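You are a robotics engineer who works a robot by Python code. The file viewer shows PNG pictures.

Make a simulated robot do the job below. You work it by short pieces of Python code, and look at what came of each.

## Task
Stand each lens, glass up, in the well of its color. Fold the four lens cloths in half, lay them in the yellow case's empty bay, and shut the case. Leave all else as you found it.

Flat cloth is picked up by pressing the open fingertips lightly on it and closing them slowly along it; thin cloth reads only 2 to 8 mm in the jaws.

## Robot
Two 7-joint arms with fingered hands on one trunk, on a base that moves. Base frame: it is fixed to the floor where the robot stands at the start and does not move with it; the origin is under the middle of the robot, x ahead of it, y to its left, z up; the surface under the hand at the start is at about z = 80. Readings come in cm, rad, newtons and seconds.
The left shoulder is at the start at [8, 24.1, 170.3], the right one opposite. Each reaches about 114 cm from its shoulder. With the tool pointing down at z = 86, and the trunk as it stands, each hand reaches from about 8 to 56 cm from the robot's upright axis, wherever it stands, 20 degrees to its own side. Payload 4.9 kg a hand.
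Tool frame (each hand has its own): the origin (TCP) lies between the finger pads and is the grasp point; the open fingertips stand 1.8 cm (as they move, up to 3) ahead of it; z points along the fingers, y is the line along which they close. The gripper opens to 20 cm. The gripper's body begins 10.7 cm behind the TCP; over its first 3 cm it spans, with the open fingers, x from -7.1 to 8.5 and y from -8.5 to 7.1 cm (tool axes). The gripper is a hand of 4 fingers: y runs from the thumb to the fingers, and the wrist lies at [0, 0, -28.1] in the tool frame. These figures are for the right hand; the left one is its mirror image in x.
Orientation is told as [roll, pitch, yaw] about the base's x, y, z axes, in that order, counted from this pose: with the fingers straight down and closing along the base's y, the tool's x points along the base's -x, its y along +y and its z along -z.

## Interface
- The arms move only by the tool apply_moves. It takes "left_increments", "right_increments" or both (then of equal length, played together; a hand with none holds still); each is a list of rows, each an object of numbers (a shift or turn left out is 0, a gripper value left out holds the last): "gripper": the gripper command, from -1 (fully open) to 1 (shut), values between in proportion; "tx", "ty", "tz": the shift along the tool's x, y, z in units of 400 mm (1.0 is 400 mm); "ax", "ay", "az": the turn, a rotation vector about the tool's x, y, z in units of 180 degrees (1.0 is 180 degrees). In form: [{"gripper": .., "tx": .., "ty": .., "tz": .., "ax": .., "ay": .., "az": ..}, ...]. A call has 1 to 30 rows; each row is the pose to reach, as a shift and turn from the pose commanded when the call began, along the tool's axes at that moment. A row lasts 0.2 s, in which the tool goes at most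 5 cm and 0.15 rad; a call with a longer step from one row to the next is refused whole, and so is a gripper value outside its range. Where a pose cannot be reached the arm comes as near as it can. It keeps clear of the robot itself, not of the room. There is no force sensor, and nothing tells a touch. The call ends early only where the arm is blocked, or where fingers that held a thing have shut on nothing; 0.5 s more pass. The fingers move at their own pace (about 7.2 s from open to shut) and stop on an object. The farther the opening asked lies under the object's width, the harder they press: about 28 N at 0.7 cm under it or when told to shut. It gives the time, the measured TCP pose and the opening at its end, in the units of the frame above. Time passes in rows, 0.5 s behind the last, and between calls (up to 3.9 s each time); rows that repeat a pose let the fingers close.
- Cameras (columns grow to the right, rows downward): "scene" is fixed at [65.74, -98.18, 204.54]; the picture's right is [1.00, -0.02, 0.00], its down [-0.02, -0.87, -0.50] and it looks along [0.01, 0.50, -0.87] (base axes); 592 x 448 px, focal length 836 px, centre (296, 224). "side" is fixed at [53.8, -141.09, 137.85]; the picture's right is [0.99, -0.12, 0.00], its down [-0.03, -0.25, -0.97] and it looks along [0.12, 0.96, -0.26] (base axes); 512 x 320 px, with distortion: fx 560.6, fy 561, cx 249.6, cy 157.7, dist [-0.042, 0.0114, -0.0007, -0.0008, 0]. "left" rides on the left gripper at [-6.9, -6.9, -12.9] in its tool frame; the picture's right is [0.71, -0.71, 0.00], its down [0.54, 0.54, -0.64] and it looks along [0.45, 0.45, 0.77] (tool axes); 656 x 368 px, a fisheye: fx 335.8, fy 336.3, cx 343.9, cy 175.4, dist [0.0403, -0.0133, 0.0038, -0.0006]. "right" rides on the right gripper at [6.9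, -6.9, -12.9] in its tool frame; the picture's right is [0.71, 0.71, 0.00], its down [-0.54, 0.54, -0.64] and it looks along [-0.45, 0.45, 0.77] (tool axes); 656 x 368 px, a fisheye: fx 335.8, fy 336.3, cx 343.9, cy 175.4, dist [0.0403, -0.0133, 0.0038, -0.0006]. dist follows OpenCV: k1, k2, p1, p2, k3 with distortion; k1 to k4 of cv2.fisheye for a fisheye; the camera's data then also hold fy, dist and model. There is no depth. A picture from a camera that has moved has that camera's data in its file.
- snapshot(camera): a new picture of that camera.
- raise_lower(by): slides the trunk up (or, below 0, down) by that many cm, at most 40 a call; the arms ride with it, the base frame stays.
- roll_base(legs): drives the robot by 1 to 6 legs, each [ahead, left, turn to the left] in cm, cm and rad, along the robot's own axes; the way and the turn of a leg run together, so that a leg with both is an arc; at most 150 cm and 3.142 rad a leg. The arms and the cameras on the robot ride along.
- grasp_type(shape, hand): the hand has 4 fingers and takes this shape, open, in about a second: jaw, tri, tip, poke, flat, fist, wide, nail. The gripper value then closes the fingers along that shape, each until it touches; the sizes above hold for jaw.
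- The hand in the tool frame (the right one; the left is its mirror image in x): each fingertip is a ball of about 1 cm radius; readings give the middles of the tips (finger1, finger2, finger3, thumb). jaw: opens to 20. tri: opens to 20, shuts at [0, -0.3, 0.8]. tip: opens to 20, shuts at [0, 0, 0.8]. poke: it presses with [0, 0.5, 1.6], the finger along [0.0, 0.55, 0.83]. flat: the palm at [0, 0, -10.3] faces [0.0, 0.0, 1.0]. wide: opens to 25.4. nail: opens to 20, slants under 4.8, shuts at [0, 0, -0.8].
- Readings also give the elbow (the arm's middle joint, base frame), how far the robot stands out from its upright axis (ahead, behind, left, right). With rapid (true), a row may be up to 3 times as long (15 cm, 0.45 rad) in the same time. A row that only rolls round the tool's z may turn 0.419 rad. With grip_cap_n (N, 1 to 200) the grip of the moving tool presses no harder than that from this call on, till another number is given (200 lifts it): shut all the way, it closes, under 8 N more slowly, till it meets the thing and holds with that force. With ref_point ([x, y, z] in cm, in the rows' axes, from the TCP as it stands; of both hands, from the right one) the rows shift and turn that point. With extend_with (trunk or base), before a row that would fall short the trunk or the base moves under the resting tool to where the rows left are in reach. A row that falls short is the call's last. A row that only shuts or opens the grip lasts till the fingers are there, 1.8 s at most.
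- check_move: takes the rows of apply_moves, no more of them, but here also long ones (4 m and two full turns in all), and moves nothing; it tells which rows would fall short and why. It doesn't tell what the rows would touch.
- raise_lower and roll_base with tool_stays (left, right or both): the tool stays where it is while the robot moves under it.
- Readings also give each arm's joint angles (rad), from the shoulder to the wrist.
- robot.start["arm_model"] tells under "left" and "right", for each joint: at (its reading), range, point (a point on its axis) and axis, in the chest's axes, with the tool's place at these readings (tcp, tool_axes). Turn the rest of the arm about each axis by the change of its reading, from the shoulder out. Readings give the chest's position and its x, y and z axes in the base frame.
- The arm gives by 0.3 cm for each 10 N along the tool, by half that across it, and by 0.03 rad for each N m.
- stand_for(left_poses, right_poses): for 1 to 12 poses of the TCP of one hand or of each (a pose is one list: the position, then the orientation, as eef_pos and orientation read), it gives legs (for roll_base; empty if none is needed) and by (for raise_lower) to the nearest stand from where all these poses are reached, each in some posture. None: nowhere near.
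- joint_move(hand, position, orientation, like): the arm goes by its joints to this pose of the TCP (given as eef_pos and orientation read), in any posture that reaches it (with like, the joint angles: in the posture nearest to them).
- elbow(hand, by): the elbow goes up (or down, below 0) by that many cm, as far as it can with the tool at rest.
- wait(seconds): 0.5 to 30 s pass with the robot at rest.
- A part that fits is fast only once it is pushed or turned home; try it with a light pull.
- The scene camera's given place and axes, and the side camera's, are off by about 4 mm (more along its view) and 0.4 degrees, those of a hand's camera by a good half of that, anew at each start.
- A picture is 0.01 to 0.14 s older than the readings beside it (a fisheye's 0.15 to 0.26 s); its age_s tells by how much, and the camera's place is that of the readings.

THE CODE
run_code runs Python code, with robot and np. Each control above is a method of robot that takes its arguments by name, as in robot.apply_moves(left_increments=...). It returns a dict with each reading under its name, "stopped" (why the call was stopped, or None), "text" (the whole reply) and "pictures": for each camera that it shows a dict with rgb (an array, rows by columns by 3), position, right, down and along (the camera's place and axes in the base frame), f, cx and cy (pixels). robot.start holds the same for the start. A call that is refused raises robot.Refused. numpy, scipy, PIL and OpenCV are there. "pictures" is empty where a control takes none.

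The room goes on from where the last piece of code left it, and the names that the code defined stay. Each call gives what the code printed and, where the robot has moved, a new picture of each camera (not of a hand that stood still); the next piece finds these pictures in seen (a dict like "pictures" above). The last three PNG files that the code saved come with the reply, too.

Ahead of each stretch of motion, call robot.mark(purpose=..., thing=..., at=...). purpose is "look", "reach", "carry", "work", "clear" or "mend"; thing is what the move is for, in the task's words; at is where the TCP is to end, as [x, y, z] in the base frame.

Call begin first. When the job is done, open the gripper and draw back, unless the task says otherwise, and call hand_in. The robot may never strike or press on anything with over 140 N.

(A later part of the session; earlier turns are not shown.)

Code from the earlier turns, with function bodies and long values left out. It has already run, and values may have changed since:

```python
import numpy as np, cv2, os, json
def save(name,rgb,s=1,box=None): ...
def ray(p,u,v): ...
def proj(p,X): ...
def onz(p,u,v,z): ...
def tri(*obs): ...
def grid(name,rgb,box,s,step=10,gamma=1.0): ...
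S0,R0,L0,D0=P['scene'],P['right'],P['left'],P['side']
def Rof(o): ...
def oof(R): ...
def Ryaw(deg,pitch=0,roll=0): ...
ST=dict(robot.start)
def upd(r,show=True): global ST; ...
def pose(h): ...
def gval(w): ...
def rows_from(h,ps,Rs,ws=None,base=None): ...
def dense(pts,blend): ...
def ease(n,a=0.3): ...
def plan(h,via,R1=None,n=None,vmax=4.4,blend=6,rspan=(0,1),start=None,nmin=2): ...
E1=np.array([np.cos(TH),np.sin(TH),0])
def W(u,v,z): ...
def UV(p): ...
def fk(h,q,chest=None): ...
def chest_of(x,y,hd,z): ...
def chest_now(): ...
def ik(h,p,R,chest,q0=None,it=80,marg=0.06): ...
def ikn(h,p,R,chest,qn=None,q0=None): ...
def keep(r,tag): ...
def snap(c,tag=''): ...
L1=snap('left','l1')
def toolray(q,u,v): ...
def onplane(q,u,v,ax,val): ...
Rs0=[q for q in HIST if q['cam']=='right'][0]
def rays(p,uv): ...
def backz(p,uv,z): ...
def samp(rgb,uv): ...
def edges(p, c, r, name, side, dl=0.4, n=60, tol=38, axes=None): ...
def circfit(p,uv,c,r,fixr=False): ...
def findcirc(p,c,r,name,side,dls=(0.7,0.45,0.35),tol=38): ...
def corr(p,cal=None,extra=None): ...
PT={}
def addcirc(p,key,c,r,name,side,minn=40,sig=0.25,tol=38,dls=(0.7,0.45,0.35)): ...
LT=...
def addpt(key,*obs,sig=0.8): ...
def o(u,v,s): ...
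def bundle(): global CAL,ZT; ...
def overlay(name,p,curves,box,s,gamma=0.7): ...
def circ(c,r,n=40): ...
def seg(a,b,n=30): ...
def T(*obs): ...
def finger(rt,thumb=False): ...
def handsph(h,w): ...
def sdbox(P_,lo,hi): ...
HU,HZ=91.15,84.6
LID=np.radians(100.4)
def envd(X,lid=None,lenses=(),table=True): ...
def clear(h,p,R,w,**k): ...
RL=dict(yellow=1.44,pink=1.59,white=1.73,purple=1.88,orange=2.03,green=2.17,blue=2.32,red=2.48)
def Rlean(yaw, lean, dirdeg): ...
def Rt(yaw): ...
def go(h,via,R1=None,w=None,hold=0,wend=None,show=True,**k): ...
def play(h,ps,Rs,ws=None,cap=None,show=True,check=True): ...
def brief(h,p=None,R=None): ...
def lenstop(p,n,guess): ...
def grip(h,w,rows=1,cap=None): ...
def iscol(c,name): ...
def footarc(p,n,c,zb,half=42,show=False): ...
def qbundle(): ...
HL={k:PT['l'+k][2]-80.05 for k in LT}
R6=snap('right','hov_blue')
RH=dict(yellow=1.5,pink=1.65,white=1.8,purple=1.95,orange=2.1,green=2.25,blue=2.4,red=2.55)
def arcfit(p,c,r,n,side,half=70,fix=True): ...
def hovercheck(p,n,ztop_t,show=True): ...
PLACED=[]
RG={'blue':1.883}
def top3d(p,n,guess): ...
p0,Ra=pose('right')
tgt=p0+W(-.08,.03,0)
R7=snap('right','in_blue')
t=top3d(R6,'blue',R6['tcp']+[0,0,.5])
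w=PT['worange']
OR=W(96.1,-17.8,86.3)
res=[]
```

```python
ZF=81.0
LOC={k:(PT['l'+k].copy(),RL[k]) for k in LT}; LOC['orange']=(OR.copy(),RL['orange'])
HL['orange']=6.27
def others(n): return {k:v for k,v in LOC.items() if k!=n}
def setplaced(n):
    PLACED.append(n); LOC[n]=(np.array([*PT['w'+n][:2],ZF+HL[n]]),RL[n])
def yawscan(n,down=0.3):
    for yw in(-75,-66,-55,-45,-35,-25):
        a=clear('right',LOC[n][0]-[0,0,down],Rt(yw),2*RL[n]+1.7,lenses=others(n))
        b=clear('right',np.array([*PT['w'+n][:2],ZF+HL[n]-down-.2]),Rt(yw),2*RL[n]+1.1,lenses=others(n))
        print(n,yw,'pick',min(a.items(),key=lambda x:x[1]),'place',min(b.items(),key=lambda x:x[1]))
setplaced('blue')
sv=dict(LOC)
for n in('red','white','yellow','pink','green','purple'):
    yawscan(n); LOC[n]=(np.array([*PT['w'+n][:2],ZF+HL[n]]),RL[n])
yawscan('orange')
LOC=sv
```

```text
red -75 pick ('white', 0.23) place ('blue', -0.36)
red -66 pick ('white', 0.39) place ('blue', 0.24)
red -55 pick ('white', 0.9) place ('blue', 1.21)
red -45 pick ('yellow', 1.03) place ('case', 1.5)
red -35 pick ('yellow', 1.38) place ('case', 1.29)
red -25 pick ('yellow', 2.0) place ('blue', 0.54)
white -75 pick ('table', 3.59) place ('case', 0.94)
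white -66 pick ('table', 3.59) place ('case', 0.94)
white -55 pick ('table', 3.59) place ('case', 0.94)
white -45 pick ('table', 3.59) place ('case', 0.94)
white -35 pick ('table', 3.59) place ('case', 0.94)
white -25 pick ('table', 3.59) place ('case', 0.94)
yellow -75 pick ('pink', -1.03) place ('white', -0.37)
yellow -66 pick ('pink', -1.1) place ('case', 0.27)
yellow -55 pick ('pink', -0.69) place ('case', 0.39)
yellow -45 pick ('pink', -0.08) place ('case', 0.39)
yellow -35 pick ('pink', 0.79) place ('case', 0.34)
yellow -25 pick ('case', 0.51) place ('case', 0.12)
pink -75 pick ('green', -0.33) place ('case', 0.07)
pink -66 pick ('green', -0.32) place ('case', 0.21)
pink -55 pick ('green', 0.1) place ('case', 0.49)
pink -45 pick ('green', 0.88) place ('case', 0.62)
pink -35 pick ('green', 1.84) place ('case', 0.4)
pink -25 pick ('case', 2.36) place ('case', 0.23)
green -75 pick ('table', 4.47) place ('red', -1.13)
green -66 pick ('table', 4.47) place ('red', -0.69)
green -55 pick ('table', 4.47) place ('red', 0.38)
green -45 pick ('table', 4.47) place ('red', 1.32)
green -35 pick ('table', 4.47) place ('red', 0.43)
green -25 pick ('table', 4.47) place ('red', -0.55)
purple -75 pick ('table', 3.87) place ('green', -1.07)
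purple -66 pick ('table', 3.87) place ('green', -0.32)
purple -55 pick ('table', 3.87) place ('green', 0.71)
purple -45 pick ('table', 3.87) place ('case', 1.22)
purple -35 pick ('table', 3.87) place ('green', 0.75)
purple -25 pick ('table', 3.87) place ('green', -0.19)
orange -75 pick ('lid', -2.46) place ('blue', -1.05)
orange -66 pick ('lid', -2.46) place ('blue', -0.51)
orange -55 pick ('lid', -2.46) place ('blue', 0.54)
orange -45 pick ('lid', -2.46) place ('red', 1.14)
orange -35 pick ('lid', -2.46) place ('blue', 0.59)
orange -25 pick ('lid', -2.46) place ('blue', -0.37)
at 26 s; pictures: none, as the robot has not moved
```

```python
def pathclear(h,ps,Rs,ws,lenses,held=None):
    worst=(9,None,None)
    for i,(p,R,w) in enumerate(zip(ps,Rs,ws)):
        c=clear(h,np.array(p),R,w,lenses=lenses); k=min(c,key=c.get)
        if c[k]<worst[0]: worst=(c[k],k,i)
    return worst
def to_lens(n,yaw,prev=None,down=0.3,extra=1.7,zt=None):
    h='right'; p0,Ra=pose(h); c=LOC[n][0]; g=c-[0,0,down]; w=2*RL[n]+extra
    if prev:
        wrel=2*RL[prev]+0.9
        robot.mark(purpose='clear',thing=prev+' lens',at=[float(x) for x in p0+[0,0,4]])
        upd(robot.apply_moves(right_increments=[dict(gripper=gval(wrel))]),False)
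        q=snap('right','rel_'+prev); t=top3d(q,prev,LOC[prev][0]); print(prev,'released: top off by',UV(t-LOC[prev][0]).round(2),'w',ST['right_gripper_width'])
        p0,Ra=pose(h)
    zt=zt or 92.5
    ps,Rs=plan(h,[[p0[0],p0[1],zt+1],[g[0],g[1],zt+1],g],Rt(yaw),blend=4,rspan=(.15,.75))
    ws=[(wrel if prev and p[2]<90 and i<len(ps)/2 else w) for i,p in enumerate(ps)]
    print('clearance',pathclear(h,ps,Rs,ws,{k:v for k,v in others(n).items() if k!=prev}))
    robot.mark(purpose='reach',thing=n+' lens',at=[float(x) for x in g])
    play(h,ps,Rs,ws)
    q=snap('right','pre_'+n); a=lenstop(q,n,c); RG[n]=a[1]
    off=q['R'].T@(a[0]-q['tcp']); print(n,'seen off map',UV(a[0]-c).round(2),'r',round(a[1],3),len(a[2]),'in tool',off.round(2))
    return off
def take(n):
    grip('right',0,1,cap=15); q=snap('right','grip_'+n); t=top3d(q,n,LOC[n][0]); o_=q['R'].T@(t-q['tcp']); print('top in tool',o_.round(2),'moved',UV(t-LOC[n][0]).round(2)); return o_
def carry(n,o_,yaw=-45,zfoot=86.5,mid=None):
    h='right'; p0,Ra=pose(h); dz=HL[n]+o_[2]; R1=Rt(yaw)
    hov=np.array([*PT['w'+n][:2],PT['w'+n][2]+0.9+dz]); hov[:2]-=(R1@o_)[:2]
    zc=zfoot+dz
    via=[[p0[0],p0[1],zc+.7]]+([[mid[0],mid[1],zc+.7]] if mid is not None else [])+[[hov[0],hov[1],max(zc,hov[2]+1.5)],hov]
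    ps,Rs=plan(h,via,R1,blend=[3]+([8] if mid is not None else [])+[2],rspan=(.2,.8))
    m=9
    for a,b in zip([p0]+ps[:-1],ps):
        for f in(.33,.66,1):
            p=a*(1-f)+b*f; ft=p-[0,0,dz]
            if ft[2]>80.6:
                D=envd(circ(ft,RL[n],16),lenses=others(n),table=False); m=min(m,min(d.min() for d in D.values()))
    print('lens clearance',round(m,2),'hand',pathclear(h,ps,Rs,[2*RL[n]]*len(ps),others(n)))
    if m<0.6: raise RuntimeError('path')
    robot.mark(purpose='carry',thing=n+' lens',at=[float(hov[0]),float(hov[1]),float(ZF+dz)])
    play(h,ps,Rs)
    return check(n)
def check(n):
    q=snap('right','hov_'+n); top=top3d(q,n,q['tcp']+[0,0,.5]); H=HL[n]
    b=footarc(q,n,top,top[2]-H+1.45); w=PT['w'+n]; ro=arcfit(q,w,RH[n]+.8,n,-1,70)
    foot=b[0]+(b[0]-top)*1.45/(H-1.45)
    print('top-ring',UV(top-ro[0]).round(2),'foot-ring',UV(foot-ro[0]).round(2),'ring-map',UV(ro[0]-w).round(2),ro[2],'arc',b[1],round(b[2],3))
    return top,foot,ro[0]
def insert(n,top,foot,ring,yaw=-45):
    p0,Ra=pose('right'); d=ring-(0.6*foot+0.4*top); tgt=p0+[d[0],d[1],ZF+HL[n]-top[2]-0.2]
    go('right',[[tgt[0],tgt[1],p0[2]-.5],tgt],Rt(yaw),n=8,blend=.4)
    q=snap('right','in_'+n); t=top3d(q,n,q['tcp']+[0,0,.5]); print(n,'foot z',round(t[2]-HL[n],2),'off',UV(t-ring).round(2)[:2])
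off=to_lens('red',-38,'blue')
if np.hypot(*off[:2])<.35:
    o_=take('red'); hv=carry('red',o_)
```

```text
blue released: top off by [ 0.03 -0.03  0.08] w 5.4
clearance (1.2, 'lid', 0)
right t=32.5 uv=[ 48.02 -35.1   86.74] rpy=[  0.    0.2 -44.1] w=6.45 err=[-0.1   0.04  0.04] rot=[0.2 0.2 0.2] chest z 158.21
red seen off map [-0.02  0.04  0.  ] r 2.035 60 in tool [-0.07  0.04 -0.26]
right t=33.8 uv=[ 48.04 -35.12  86.69] rpy=[  0.    0.2 -44.1] w=4.24 chest z 158.21
[[3.06, -0.02, 0.76], [0.05, 3.19, 0.83], [-3.19, -0.01, 0.82], [-0.03, -3.07, 0.78]] None
top in tool [-0.05  0.08 -0.41] moved [0.01 0.06 0.1 ]
lens clearance 0.82 hand (2.42, 'yellow', 0)
right t=37.9 uv=[ 86.07 -46.31  91.09] rpy=[  0.3   0.  -51.5] w=4.27 err=[-0.02 -0.11  0.28] rot=[ 0.2 -0.2 -0.2] chest z 158.23
top-ring [-0.03 -0.17  8.17] foot-ring [ 0.12 -0.16  1.22] ring-map [0.03 0.1  0.  ] 47 arc 31 0.011
at 38 s; pictures: scene, right, side
```

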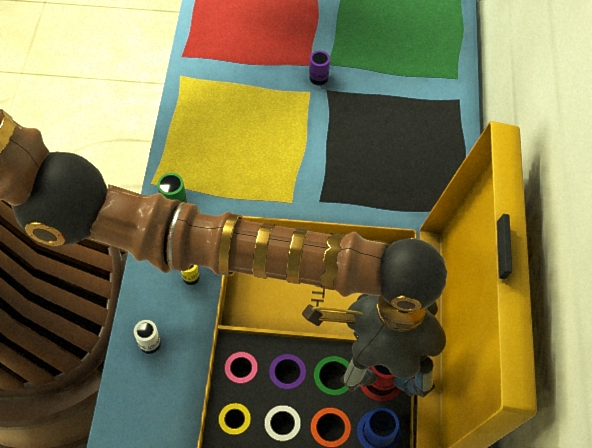

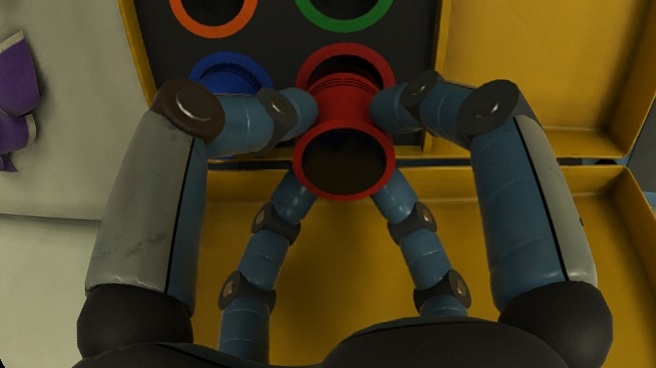

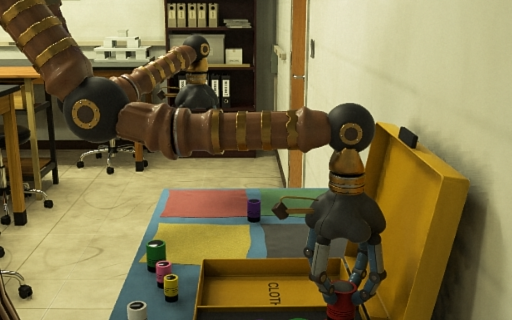

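```python
insert('red',*hv)
```

```text
right t=40.0 uv=[ 86.06 -46.15  87.45] rpy=[ -0.1  -0.3 -51.4] w=4.29 err=[ 0.06 -0.01  0.15] rot=[-0.3 -0.1 -0.1] chest z 158.24
red foot z 80.97 off [-0.05 -0.05]
at 40 s; pictures: scene, right, side
```

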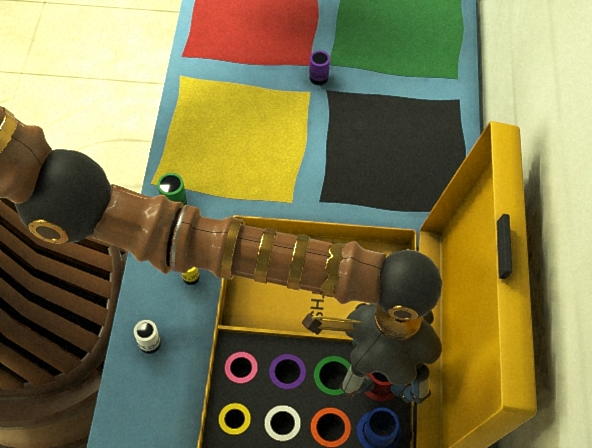

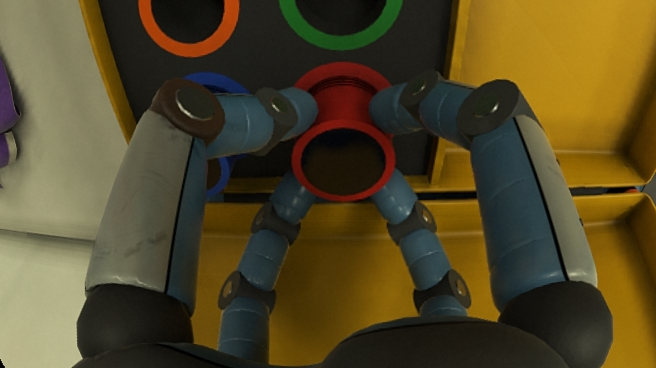

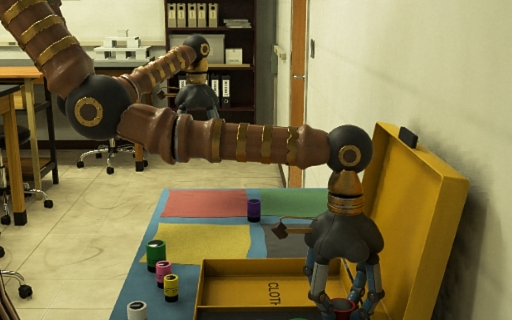

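```python
setplaced('red')
off=to_lens('green',-45,'red')
if np.hypot(*off[:2])<.35:
    o_=take('green'); hv=carry('green',o_,zfoot=87)
```

```text
red released: top off by [-0.03  0.06  0.02] w 5.89
clearance (1.95, 'pink', 16)
right t=45.4 uv=[ 49.18 -16.48  86.37] rpy=[  0.   0. -51.] w=6.05 err=[-0.17 -0.09  0.05] rot=[-0.  -0.   0.3] chest z 158.23
green seen off map [0.04 0.03 0.  ] r 1.746 46 in tool [-0.07  0.23 -0.25]
right t=46.8 uv=[ 49.18 -16.49  86.35] rpy=[  0.   0. -51.] w=3.78 chest z 158.23
[[2.76, 0.03, 0.76], [0.02, 2.95, 0.87], [-2.93, -0.12, 0.82], [0.0, -2.64, 0.79]] None
top in tool [-0.04  0.19 -0.33] moved [-0.01  0.01  0.07]
lens clearance 0.82 hand (2.44, 'red', 14)
right t=51.0 uv=[ 78.9  -46.36  90.52] rpy=[ -0.1  -0.1 -51.4] w=3.75 err=[-0.03 -0.04  0.02] rot=[-0.2  0.  -0.1] chest z 158.24
top-ring [ 0.04 -0.1   7.46] foot-ring [ 0.16 -0.17  0.89] ring-map [-0.04  0.06  0.  ] 47 arc 31 0.01
at 51 s; pictures: scene, right, side
```

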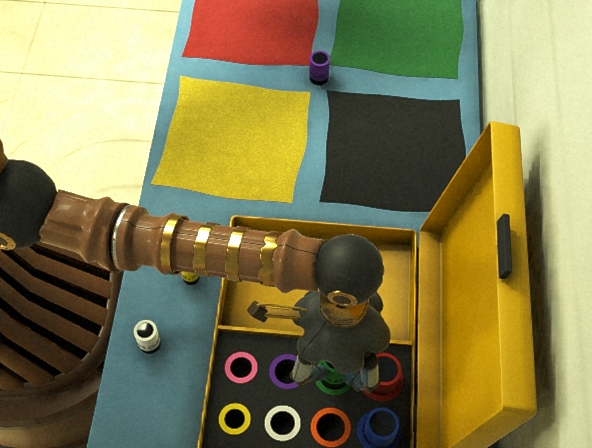

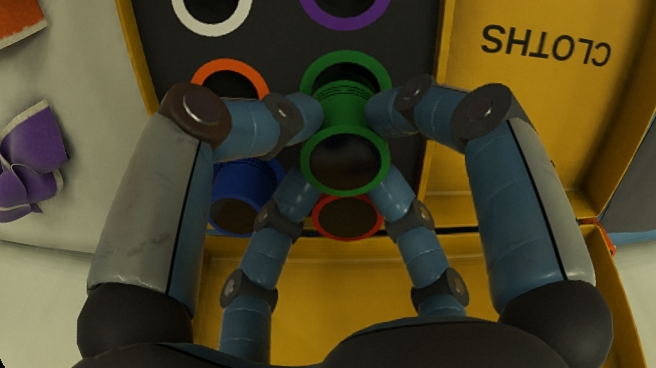

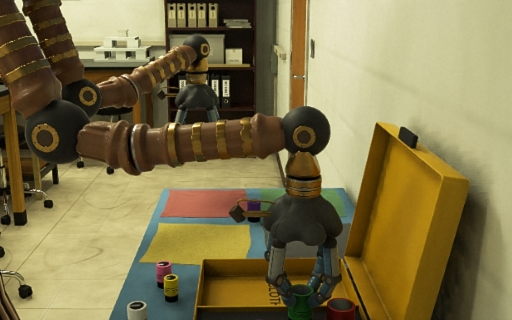

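```python
def insert(n,top,foot,ring,yaw=-45):
    foot=foot-0.11*E1
    p0,Ra=pose('right'); d=ring-(0.5*foot+0.5*top); tgt=p0+[d[0],d[1],ZF+HL[n]-top[2]-0.2]
    go('right',[[tgt[0],tgt[1],p0[2]-.5],tgt],Rt(yaw),n=8,blend=.4)
    q=snap('right','in_'+n); t=top3d(q,n,q['tcp']+[0,0,.5]); print(n,'foot z',round(t[2]-HL[n],2),'off',UV(t-ring).round(2)[:2]); return t[2]-HL[n]<81.3
if insert('green',*hv):
    setplaced('green')
    off=to_lens('white',-45,'green')
    if np.hypot(*off[:2])<.35:
        o_=take('white'); hv=carry('white',o_,zfoot=86.3)
```

```text
right t=52.9 uv=[ 78.86 -46.29  87.14] rpy=[  0.3   0.3 -51.4] w=3.75 err=[-0.   -0.06  0.08] rot=[ 0.4 -0.  -0.1] chest z 158.24
green foot z 80.9 off [ 0.   -0.01]
green released: top off by [-0.06  0.04 -0.08] w 5.18
clearance (1.56, 'red', 0)
right t=57.9 uv=[ 49.73 -42.68  85.35] rpy=[ -0.2  -0.1 -51.2] w=5.24 err=[-0.04 -0.08 -0.09] rot=[-0.2  0.1  0.1] chest z 158.24
white seen off map [0.12 0.03 0.  ] r 1.31 60 in tool [-0.03  0.19 -0.39]
right t=59.6 uv=[ 49.81 -42.65  85.28] rpy=[ -0.2  -0.1 -51.2] w=2.89 chest z 158.23
[[2.44, 0.13, 0.82], [-0.14, 2.47, 0.82], [-2.29, -0.01, 0.73], [0.0, -2.28, 0.84]] None
top in tool [ 0.03  0.22 -0.5 ] moved [0.18 0.13 0.05]
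lens clearance 0.82 hand (3.69, 'green', 9)
right t=62.1 uv=[ 71.87 -54.5   89.53] rpy=[ -0.1   0.1 -51.2] w=2.81 err=[-0.   -0.08  0.08] rot=[0.  0.2 0.1] chest z 158.24
top-ring [-0.06 -0.17  6.68] foot-ring [ 0.04 -0.2   1.  ] ring-map [0.03 0.1  0.  ] 47 arc 31 0.007
at 62 s; pictures: scene, right, side
```

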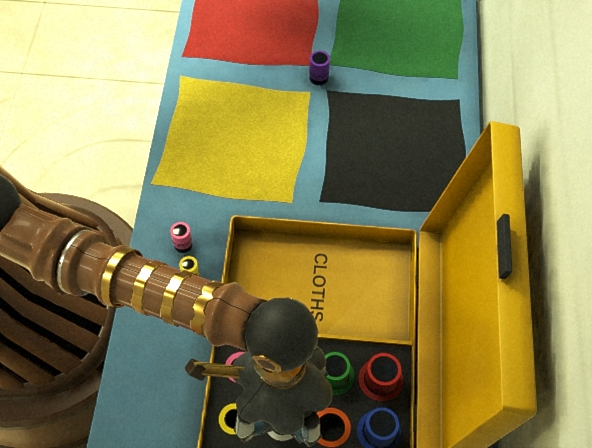

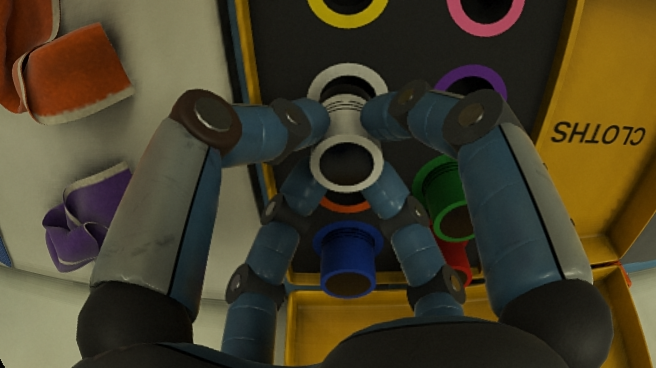

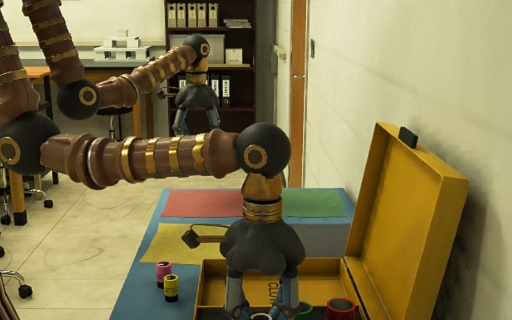

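```python
if insert('white',*hv):
    setplaced('white')
    off=to_lens('yellow',-32,'white',extra=1.4,zt=91)
    if np.hypot(*off[:2])<.35:
        o_=take('yellow'); hv=carry('yellow',o_,zfoot=86.3)
```

```text
right t=63.9 uv=[ 71.97 -54.3   86.03] rpy=[  0.1   0.  -51.2] w=2.81 err=[0.03 0.02 0.06] rot=[ 0.1 -0.1  0.1] chest z 158.24
white foot z 80.87 off [0.07 0.05]
white released: top off by [ 0.11  0.16 -0.12] w 4.43
clearance (0.79, 'case', 11)
right t=68.1 uv=[ 54.4  -30.3   84.81] rpy=[  0.1  -0.2 -38.4] w=4.43 err=[-0.03  0.11 -0.08] rot=[-0.  -0.2 -0.1] chest z 158.24
yellow seen off map [-0.01  0.09  0.  ] r 1.005 60 in tool [-0.03 -0.01 -0.38]
right t=69.5 uv=[ 54.43 -30.3   84.79] rpy=[  0.1  -0.2 -38.4] w=2.4 chest z 158.23
[[2.05, -0.05, 0.81], [0.06, 2.11, 0.67], [-2.13, 0.02, 0.8], [-0.02, -1.97, 0.74]] None
top in tool [-0.1   0.09 -0.47] moved [0.13 0.13 0.07]
lens clearance 0.82 hand (1.31, 'pink', 0)
right t=72.6 uv=[ 64.71 -54.3   88.95] rpy=[ -0.1  -0.2 -51.2] w=2.4 err=[-0.07 -0.03  0.01] rot=[-0.2 -0.   0.1] chest z 158.23
top-ring [ 0.09 -0.12  6.07] foot-ring [ 0.22 -0.15  0.93] ring-map [-0.09  0.1   0.  ] 47 arc 26 0.009
at 73 s; pictures: scene, right, side
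```

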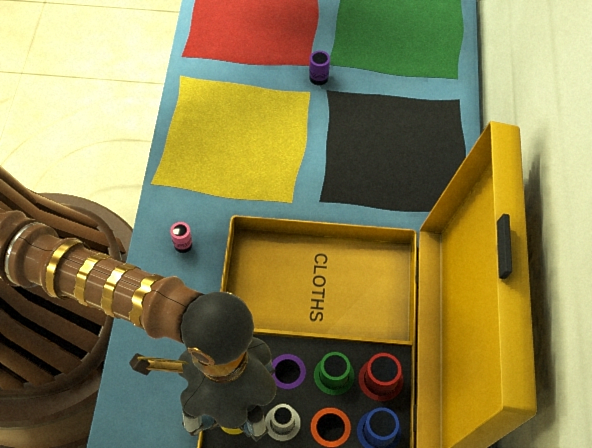

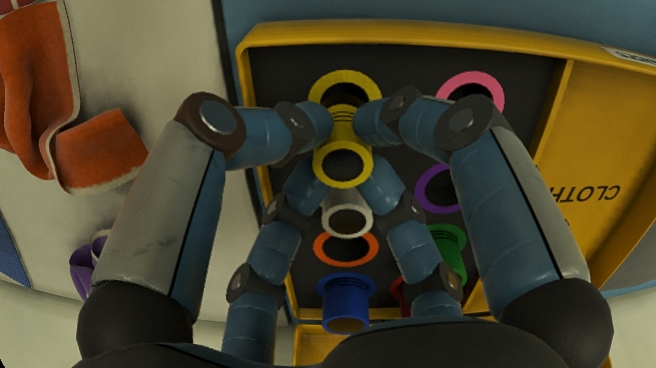

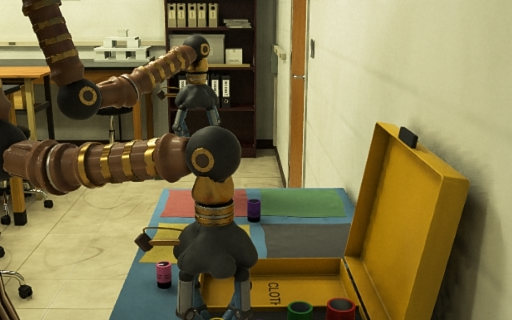

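```python
if insert('yellow',*hv):
    setplaced('yellow')
    off=to_lens('pink',-45,'yellow',extra=1.6,zt=90.5)
    if np.hypot(*off[:2])<.35:
        o_=take('pink'); hv=carry('pink',o_,zfoot=86.3)
```

```text
right t=74.5 uv=[ 64.68 -54.17  85.49] rpy=[  0.2   0.3 -51.2] w=2.4 err=[ 0.08 -0.01  0.03] rot=[0.3 0.  0.1] chest z 158.23
yellow foot z 80.86 off [ 0.02 -0.01]
yellow released: top off by [-0.05  0.12 -0.16] w 3.78
clearance (1.15, 'case', 0)
right t=79.3 uv=[ 52.23 -24.44  85.09] rpy=[ -0.   -0.2 -51.3] w=4.78 err=[ 0.07  0.07 -0.03] rot=[-0.2 -0.1  0. ] chest z 158.21
pink seen off map [0.09 0.02 0.  ] r 1.154 60 in tool [-0.05 -0.02 -0.33]
right t=80.9 uv=[ 52.22 -24.47  85.01] rpy=[ -0.   -0.2 -51.3] w=2.65 chest z 158.21
[[2.18, -0.02, 0.83], [0.03, 2.23, 0.71], [-2.23, -0.02, 0.72], [0.03, -2.18, 0.77]] None
top in tool [-0.02  0.   -0.5 ] moved [0.08 0.03 0.08]
lens clearance 0.82 hand (3.35, 'case', 9)
right t=83.4 uv=[ 64.8  -46.34  89.1 ] rpy=[  0.    0.  -51.3] w=2.67 err=[-0.05 -0.09 -0.05] rot=[-0. -0.  0.] chest z 158.21
top-ring [-0.   -0.12  6.23] foot-ring [ 0.22 -0.09  0.86] ring-map [-0.04  0.05  0.  ] 47 arc 31 0.031
at 83 s; pictures: scene, right, side
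```

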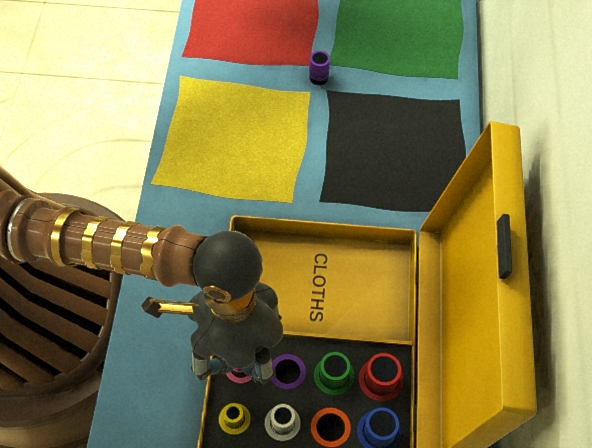

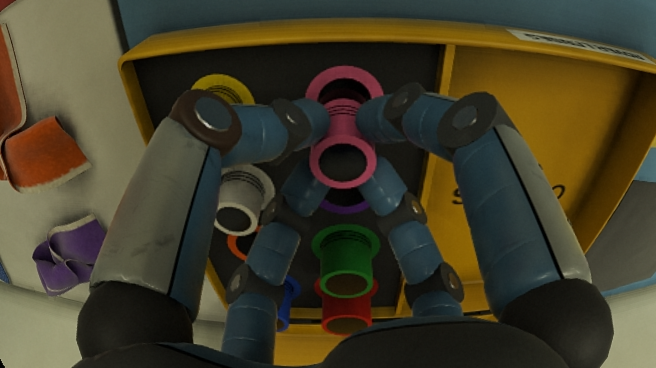

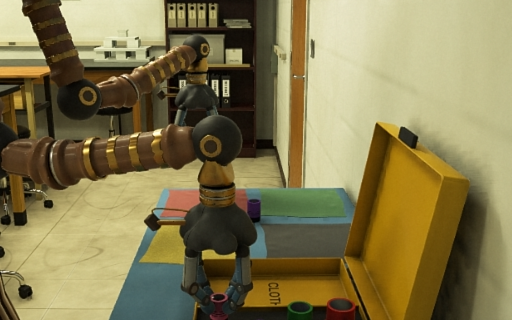

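```python
if insert('pink',*hv): setplaced('pink')
for st in[(10,-5,.35,158),(10,-5,.35,153),(10,-5,.45,156),(10,-8,.5,158)]:
    print(st); ch=chest_of(*st)
    for nm,p,R in[('purple',LOC['purple'][0],Rt(-45)),('wpurple',PT['wpurple']+[0,0,3],Rt(-45)),('wpurple hi',PT['wpurple']+[0,0,11],Rt(-45)),('worange',PT['worange']+[0,0,3],Rt(-45)),('wo hi',PT['worange']+[0,0,12],Rt(-45)),('or35',OR-[0,0,1.5],Rlean(25,35,103)),('or50',OR-[0,0,2],Rlean(45,50,92)),('or35b',OR-[0,0,1.5],Rlean(-65,35,103))]:
        q,e,pts=ikn('right',p,R,ch); print('  ',nm,round(e,2),q.round(2),pts[3].round(0))
```

```text
right t=85.4 uv=[ 64.79 -46.22  85.75] rpy=[ -0.1   0.2 -51.3] w=2.7 err=[0.05 0.01 0.08] rot=[0.1 0.2 0. ] chest z 158.21
pink foot z 80.88 off [-0. -0.]
(10, -5, 0.35, 158)
   purple 0.0 [ 0.3   0.3  -0.71  1.38  0.2  -1.61  0.07] [ 42. -21. 116.]
   wpurple 0.0 [ 0.81  0.09  0.18  1.59 -0.02 -1.68 -1.31] [ 33. -29. 114.]
   wpurple hi 0.0 [ 0.81  0.11  0.18  1.76 -0.02 -1.87 -1.32] [ 34. -30. 114.]
   worange 0.0 [ 0.9   0.33  0.18  1.27 -0.06 -1.6  -1.4 ] [ 42. -35. 117.]
   wo hi 0.0 [ 0.89  0.34  0.19  1.47 -0.07 -1.82 -1.41] [ 42. -35. 117.]
   or35 0.0 [ 0.37  0.62 -0.54  0.7  -0.28 -1.44 -1.43] [ 55. -23. 124.]
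   or50 3.12 [ 0.2   0.85 -1.03  0.19  0.13 -1.39 -1.6 ] [ 60. -16. 130.]
   or35b 0.0 [ 0.37  0.62 -0.53  0.7  -0.28 -1.44  0.14] [ 55. -23. 124.]
(10, -5, 0.35, 153)
   purple 0.0 [ 0.31  0.3  -0.7   1.5   0.2  -1.73  0.08] [ 43. -22. 111.]
   wpurple 0.0 [ 0.81  0.1   0.18  1.7  -0.02 -1.8  -1.32] [ 33. -29. 109.]
   wpurple hi 0.0 [-0.04  0.31  1.21  1.85 -0.31 -1.95 -1.6 ] [ 41. -23. 111.]
   worange 0.0 [ 0.89  0.33  0.19  1.39 -0.06 -1.72 -1.41] [ 42. -35. 112.]
   wo hi 0.0 [ 0.88  0.37  0.19  1.56 -0.07 -1.93 -1.42] [ 43. -36. 113.]
   or35 0.0 [ 0.42  0.57 -0.52  0.92 -0.32 -1.59 -1.52] [ 53. -25. 117.]
   or50 0.91 [ 0.18  0.89 -0.92  0.19  0.04 -1.48 -1.64] [ 61. -16. 127.]
   or35b 0.0 [ 0.42  0.57 -0.52  0.92 -0.32 -1.59  0.05] [ 53. -25. 117.]
(10, -5, 0.45, 156)
   purple 0.0 [ 0.38  0.22 -0.62  1.51  0.13 -1.69  0.01] [ 41. -20. 113.]
   wpurple 0.0 [ 0.86  0.08  0.28  1.65 -0.02 -1.73 -1.37] [ 35. -27. 112.]
   wpurple hi 0.0 [ 0.86  0.11  0.28  1.81 -0.03 -1.92 -1.38] [ 36. -28. 112.]
   worange 0.0 [ 0.97  0.33  0.29  1.33 -0.09 -1.65 -1.47] [ 43. -33. 115.]
   wo hi 0.0 [ 0.95  0.35  0.29  1.52 -0.11 -1.86 -1.48] [ 44. -33. 116.]
   or35 0.0 [ 0.51  0.51 -0.44  0.92 -0.39 -1.53 -1.54] [ 53. -23. 119.]
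   or50 0.89 [ 0.31  0.85 -0.99  0.19  0.09 -1.44 -1.62] [ 62. -15. 129.]
   or35b 0.0 [ 0.51  0.51 -0.44  0.92 -0.39 -1.53  0.03] [ 53. -23. 119.]
(10, -8, 0.5, 158)
   purple 0.0 [ 0.38  0.23 -0.61  1.45  0.14 -1.64  0.06] [ 42. -21. 115.]
   wpurple 0.0 [ 0.86  0.03  0.31  1.65 -0.01 -1.69 -1.34] [ 34. -28. 114.]
   wpurple hi 0.0 [ 0.86  0.06  0.31  1.83 -0.02 -1.88 -1.35] [ 35. -29. 114.]
   worange 0.0 [ 0.97  0.28  0.32  1.35 -0.09 -1.63 -1.45] [ 43. -34. 116.]
   wo hi 0.0 [ 0.95  0.3   0.32  1.55 -0.1  -1.84 -1.46] [ 44. -34. 117.]
   or35 0.0 [ 0.51  0.51 -0.43  0.87 -0.38 -1.5  -1.48] [ 54. -24. 121.]
   or50 1.62 [ 0.33  0.83 -1.01  0.19  0.12 -1.43 -1.58] [ 62. -16. 130.]
   or35b 0.0 [ 0.51  0.51 -0.43  0.87 -0.38 -1.5   0.09] [ 54. -24. 121.]
at 85 s; pictures: scene, right, side
```

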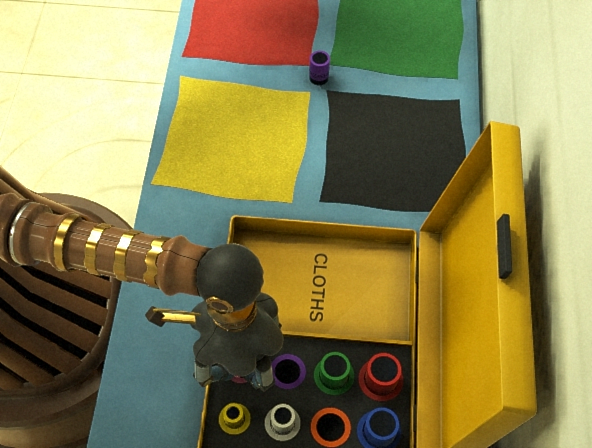

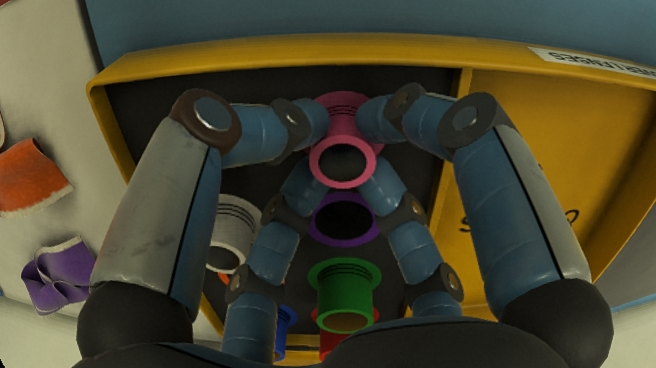

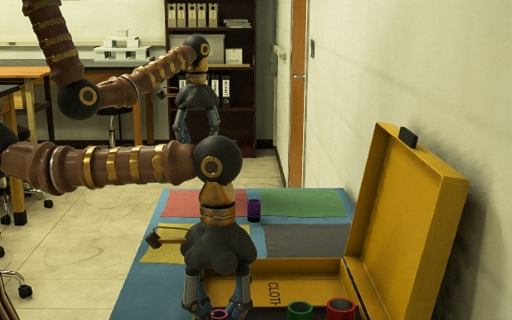

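```python
p0,Ra=pose('right')
robot.mark(purpose='clear',thing='pink lens',at=[float(x) for x in p0+[0,0,7]])
upd(robot.apply_moves(right_increments=[dict(gripper=gval(2*RL['pink']+.9))]),False)
q=snap('right','rel_pink'); print(UV(top3d(q,'pink',LOC['pink'][0])-LOC['pink'][0]).round(2))
go('right',[p0+[0,0,7.5]],n=4)
robot.mark(purpose='reach',thing='purple lens',at=[float(x) for x in LOC['purple'][0]-[0,0,.3]])
r=upd(robot.roll_base(legs=[[5.8,13.2,0.36]]))
R8=snap('right','r8')
save('a.png',R8['rgb'],2.2)
```

```text
[ 0.01  0.08 -0.18]
right t=87.8 uv=[ 64.8  -46.22  93.29] rpy=[  0.    0.1 -51.3] w=4.05 err=[0.01 0.   0.04] rot=[ 0.  -0.1 -0. ] chest z 158.21
t 89.8 stopped None
  left [42.75, 59.59, 97.88] [ 1.000e-01 -3.000e-01 -1.203e+02] w 7.83 q [-0.646, 0.283, 1.295, 1.861, -0.286, -1.927, -1.628] elb [23.2, 24.3, 115.6]
  right [72.71, -17.88, 93.3] [ -0.1   0.1 -30.5] w 4.08 q [0.257, 0.037, 0.045, 1.824, 0.0, -1.861, -0.981] elb [31.8, -20.4, 113.7]
  base [9.82, -1.1, 0.358] chest [10.47, -0.75, 158.21]
at 90 s; pictures: scene, right, left, side, a.png
```

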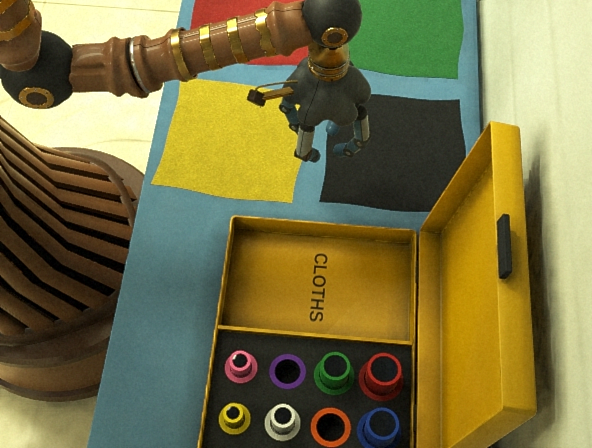

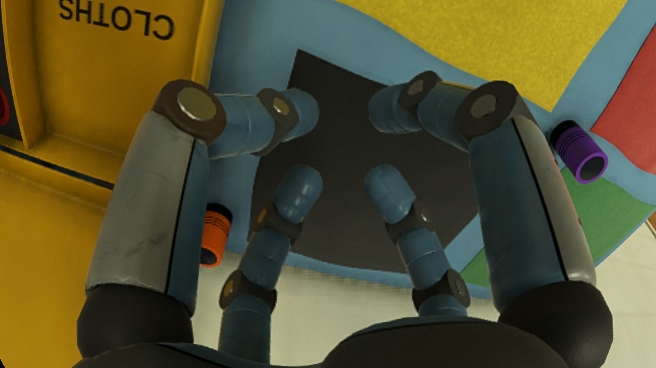

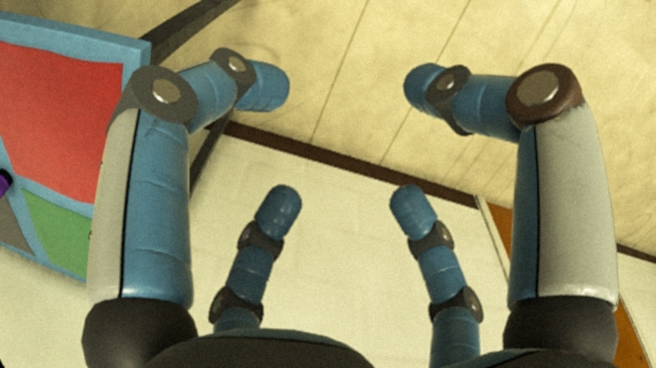

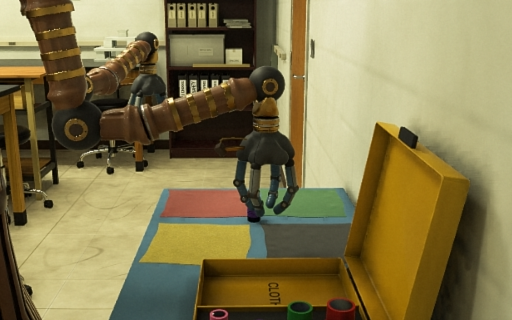

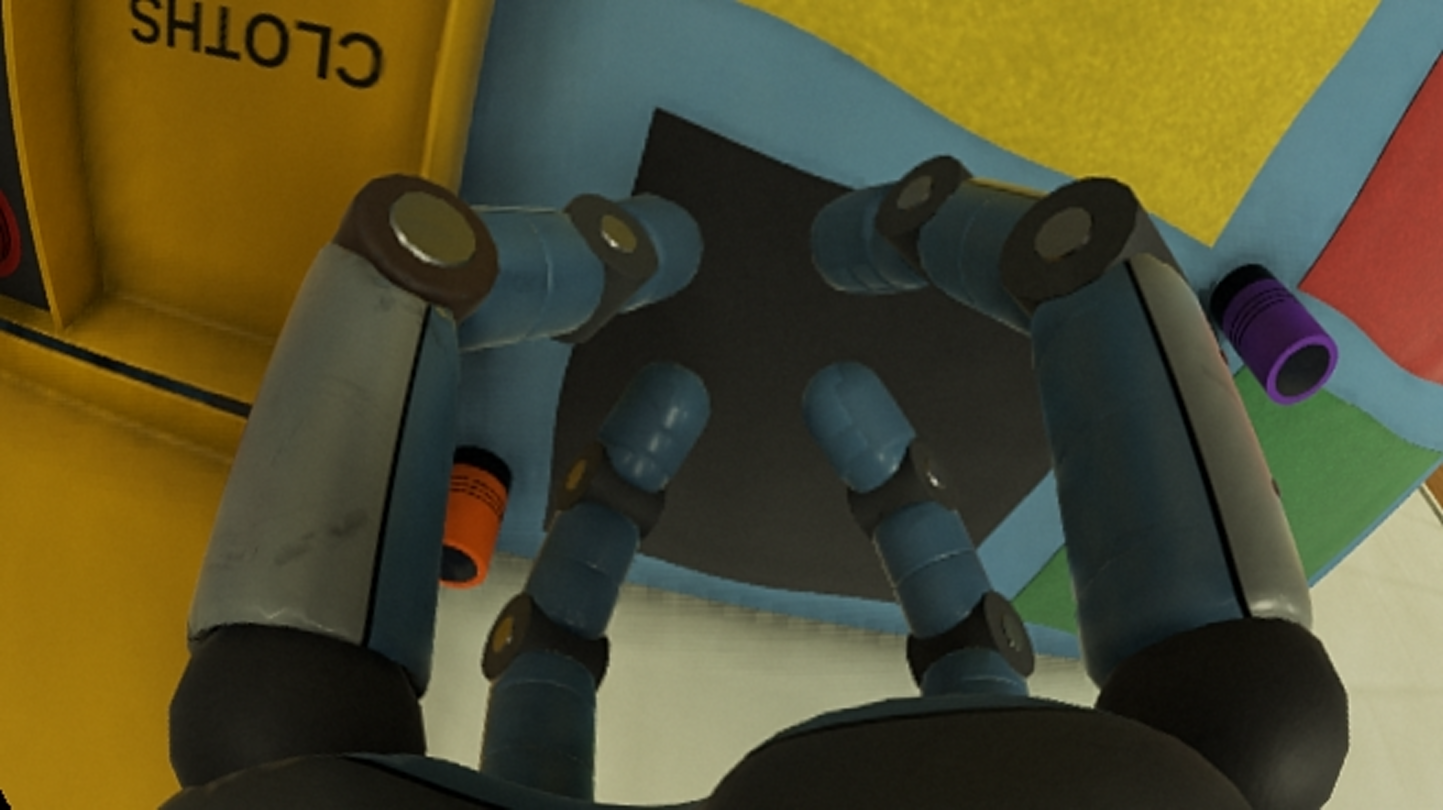

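```python
a=findcirc(corr(R8),PT['lpurple'],1.43,'purple',1); print(UV(a[0]),a[1],len(a[2]))
n='purple'; c=LOC[n][0]; g=c-[0,0,.3]; p0,Ra=pose('right')
ps_,Rs_=plan('right',[[g[0],g[1],92.5],g],Rt(-45),blend=4,rspan=(0,.7))
print(pathclear('right',ps_,Rs_,[5.5]*len(ps_),LOC))
play('right',ps_,Rs_,[5.5]*len(ps_))
q=snap('right','pre_purple'); R9=q; a=lenstop(q,n,c); RG[n]=a[1]; off=q['R'].T@(a[0]-q['tcp']); print(a[1],off.round(2))
if np.hypot(*off[:2])<.35:
    o_=take(n); hv=carry(n,o_,zfoot=87.6)
```

```text
[72.17437545 14.20808786 86.02413077] 1.4376615567600681 60
(0.87, 'purple', 8)
right t=92.7 uv=[72.16 14.02 85.7 ] rpy=[ -0.1   0.  -51.4] w=5.54 err=[-0.06 -0.03 -0.02] rot=[-0.1  0.1 -0.1] chest z 158.21
1.4554878068604822 [ 0.03  0.15 -0.32]
right t=94.4 uv=[72.16 14.02 85.68] rpy=[ -0.1   0.  -51.4] w=3.16 chest z 158.2
[[2.6, 0.05, 0.86], [0.03, 2.55, 0.72], [-2.53, 0.0, 0.81], [0.0, -2.45, 0.78]] None
top in tool [-0.    0.1  -0.36] moved [0.01 0.04 0.02]
lens clearance 0.82 hand (2.66, 'green', 19)
right t=99.6 uv=[ 72.01 -46.25  89.78] rpy=[ -0.1   0.1 -51.4] w=3.24 err=[ 0.11  0.06 -0.1 ] rot=[ 0.   0.2 -0.1] chest z 158.21
top-ring [ 0.06 -0.13  6.87] foot-ring [ 0.27 -0.09  0.89] ring-map [-0.    0.15  0.  ] 47 arc 31 0.009
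at 100 s; pictures: scene, right, side
```

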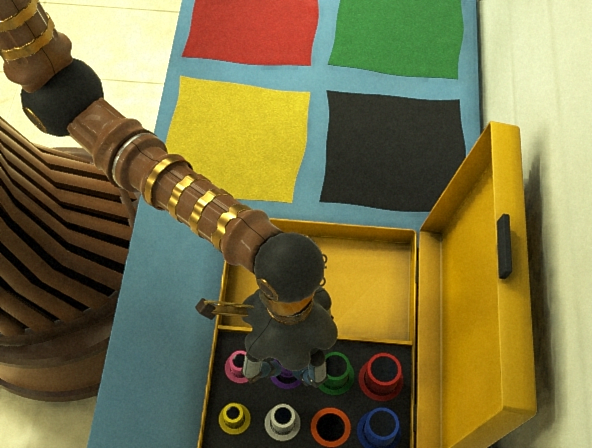

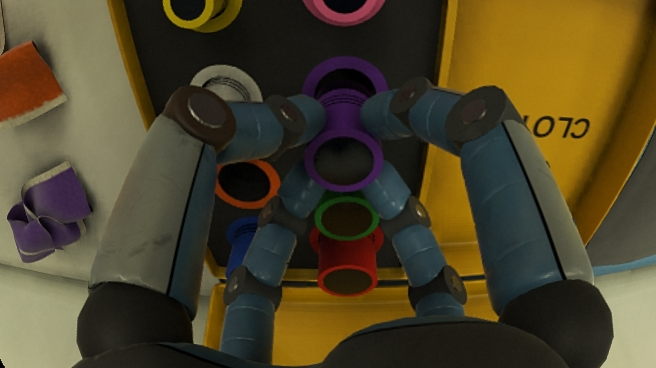

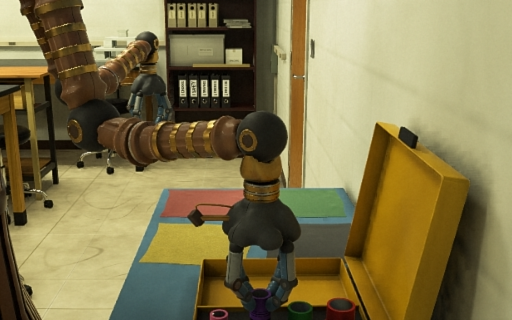

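```python
if insert('purple',*hv): setplaced('purple')
def orangemodel(c):
    return [circ([c[0],c[1],86.3],2.03,24),circ([c[0],c[1],80.05],1.9,24)]
def lidpt(s,v,n_,a=None):
    a=LID if a is None else a
    return W(HU-s*np.cos(a)+n_*np.sin(a),v,HZ+s*np.sin(a)+n_*np.cos(a))
LIDC=[seg(lidpt(0,-20.3,0),lidpt(31,-20.3,0),32),seg(lidpt(0,-20.3,4.05),lidpt(31,-20.3,4.05),32),seg(lidpt(0,-20.3,0),lidpt(0,-20.3,4.05),5)]
overlay('a.png',R8,orangemodel(OR)+LIDC,(160,170,290,290),8,0.7)
print(proj(corr(R9),OR))
overlay('b.png',R9,orangemodel(OR)+LIDC,(0,130,200,368),4,0.7)
overlay('c.png',L1,orangemodel(OR)+LIDC,(10,210,130,368),7,0.7)
```

```text
right t=101.6 uv=[ 71.85 -46.14  86.44] rpy=[  0.2  -0.1 -51.4] w=3.24 err=[-0.05 -0.01  0.12] rot=[ 0.  -0.2 -0.1] chest z 158.21
purple foot z 80.88 off [-0.07 -0.02]
[ 85.74616763 322.63479529]
at 102 s; pictures: scene, right, side, a.png, b.png, c.png
```

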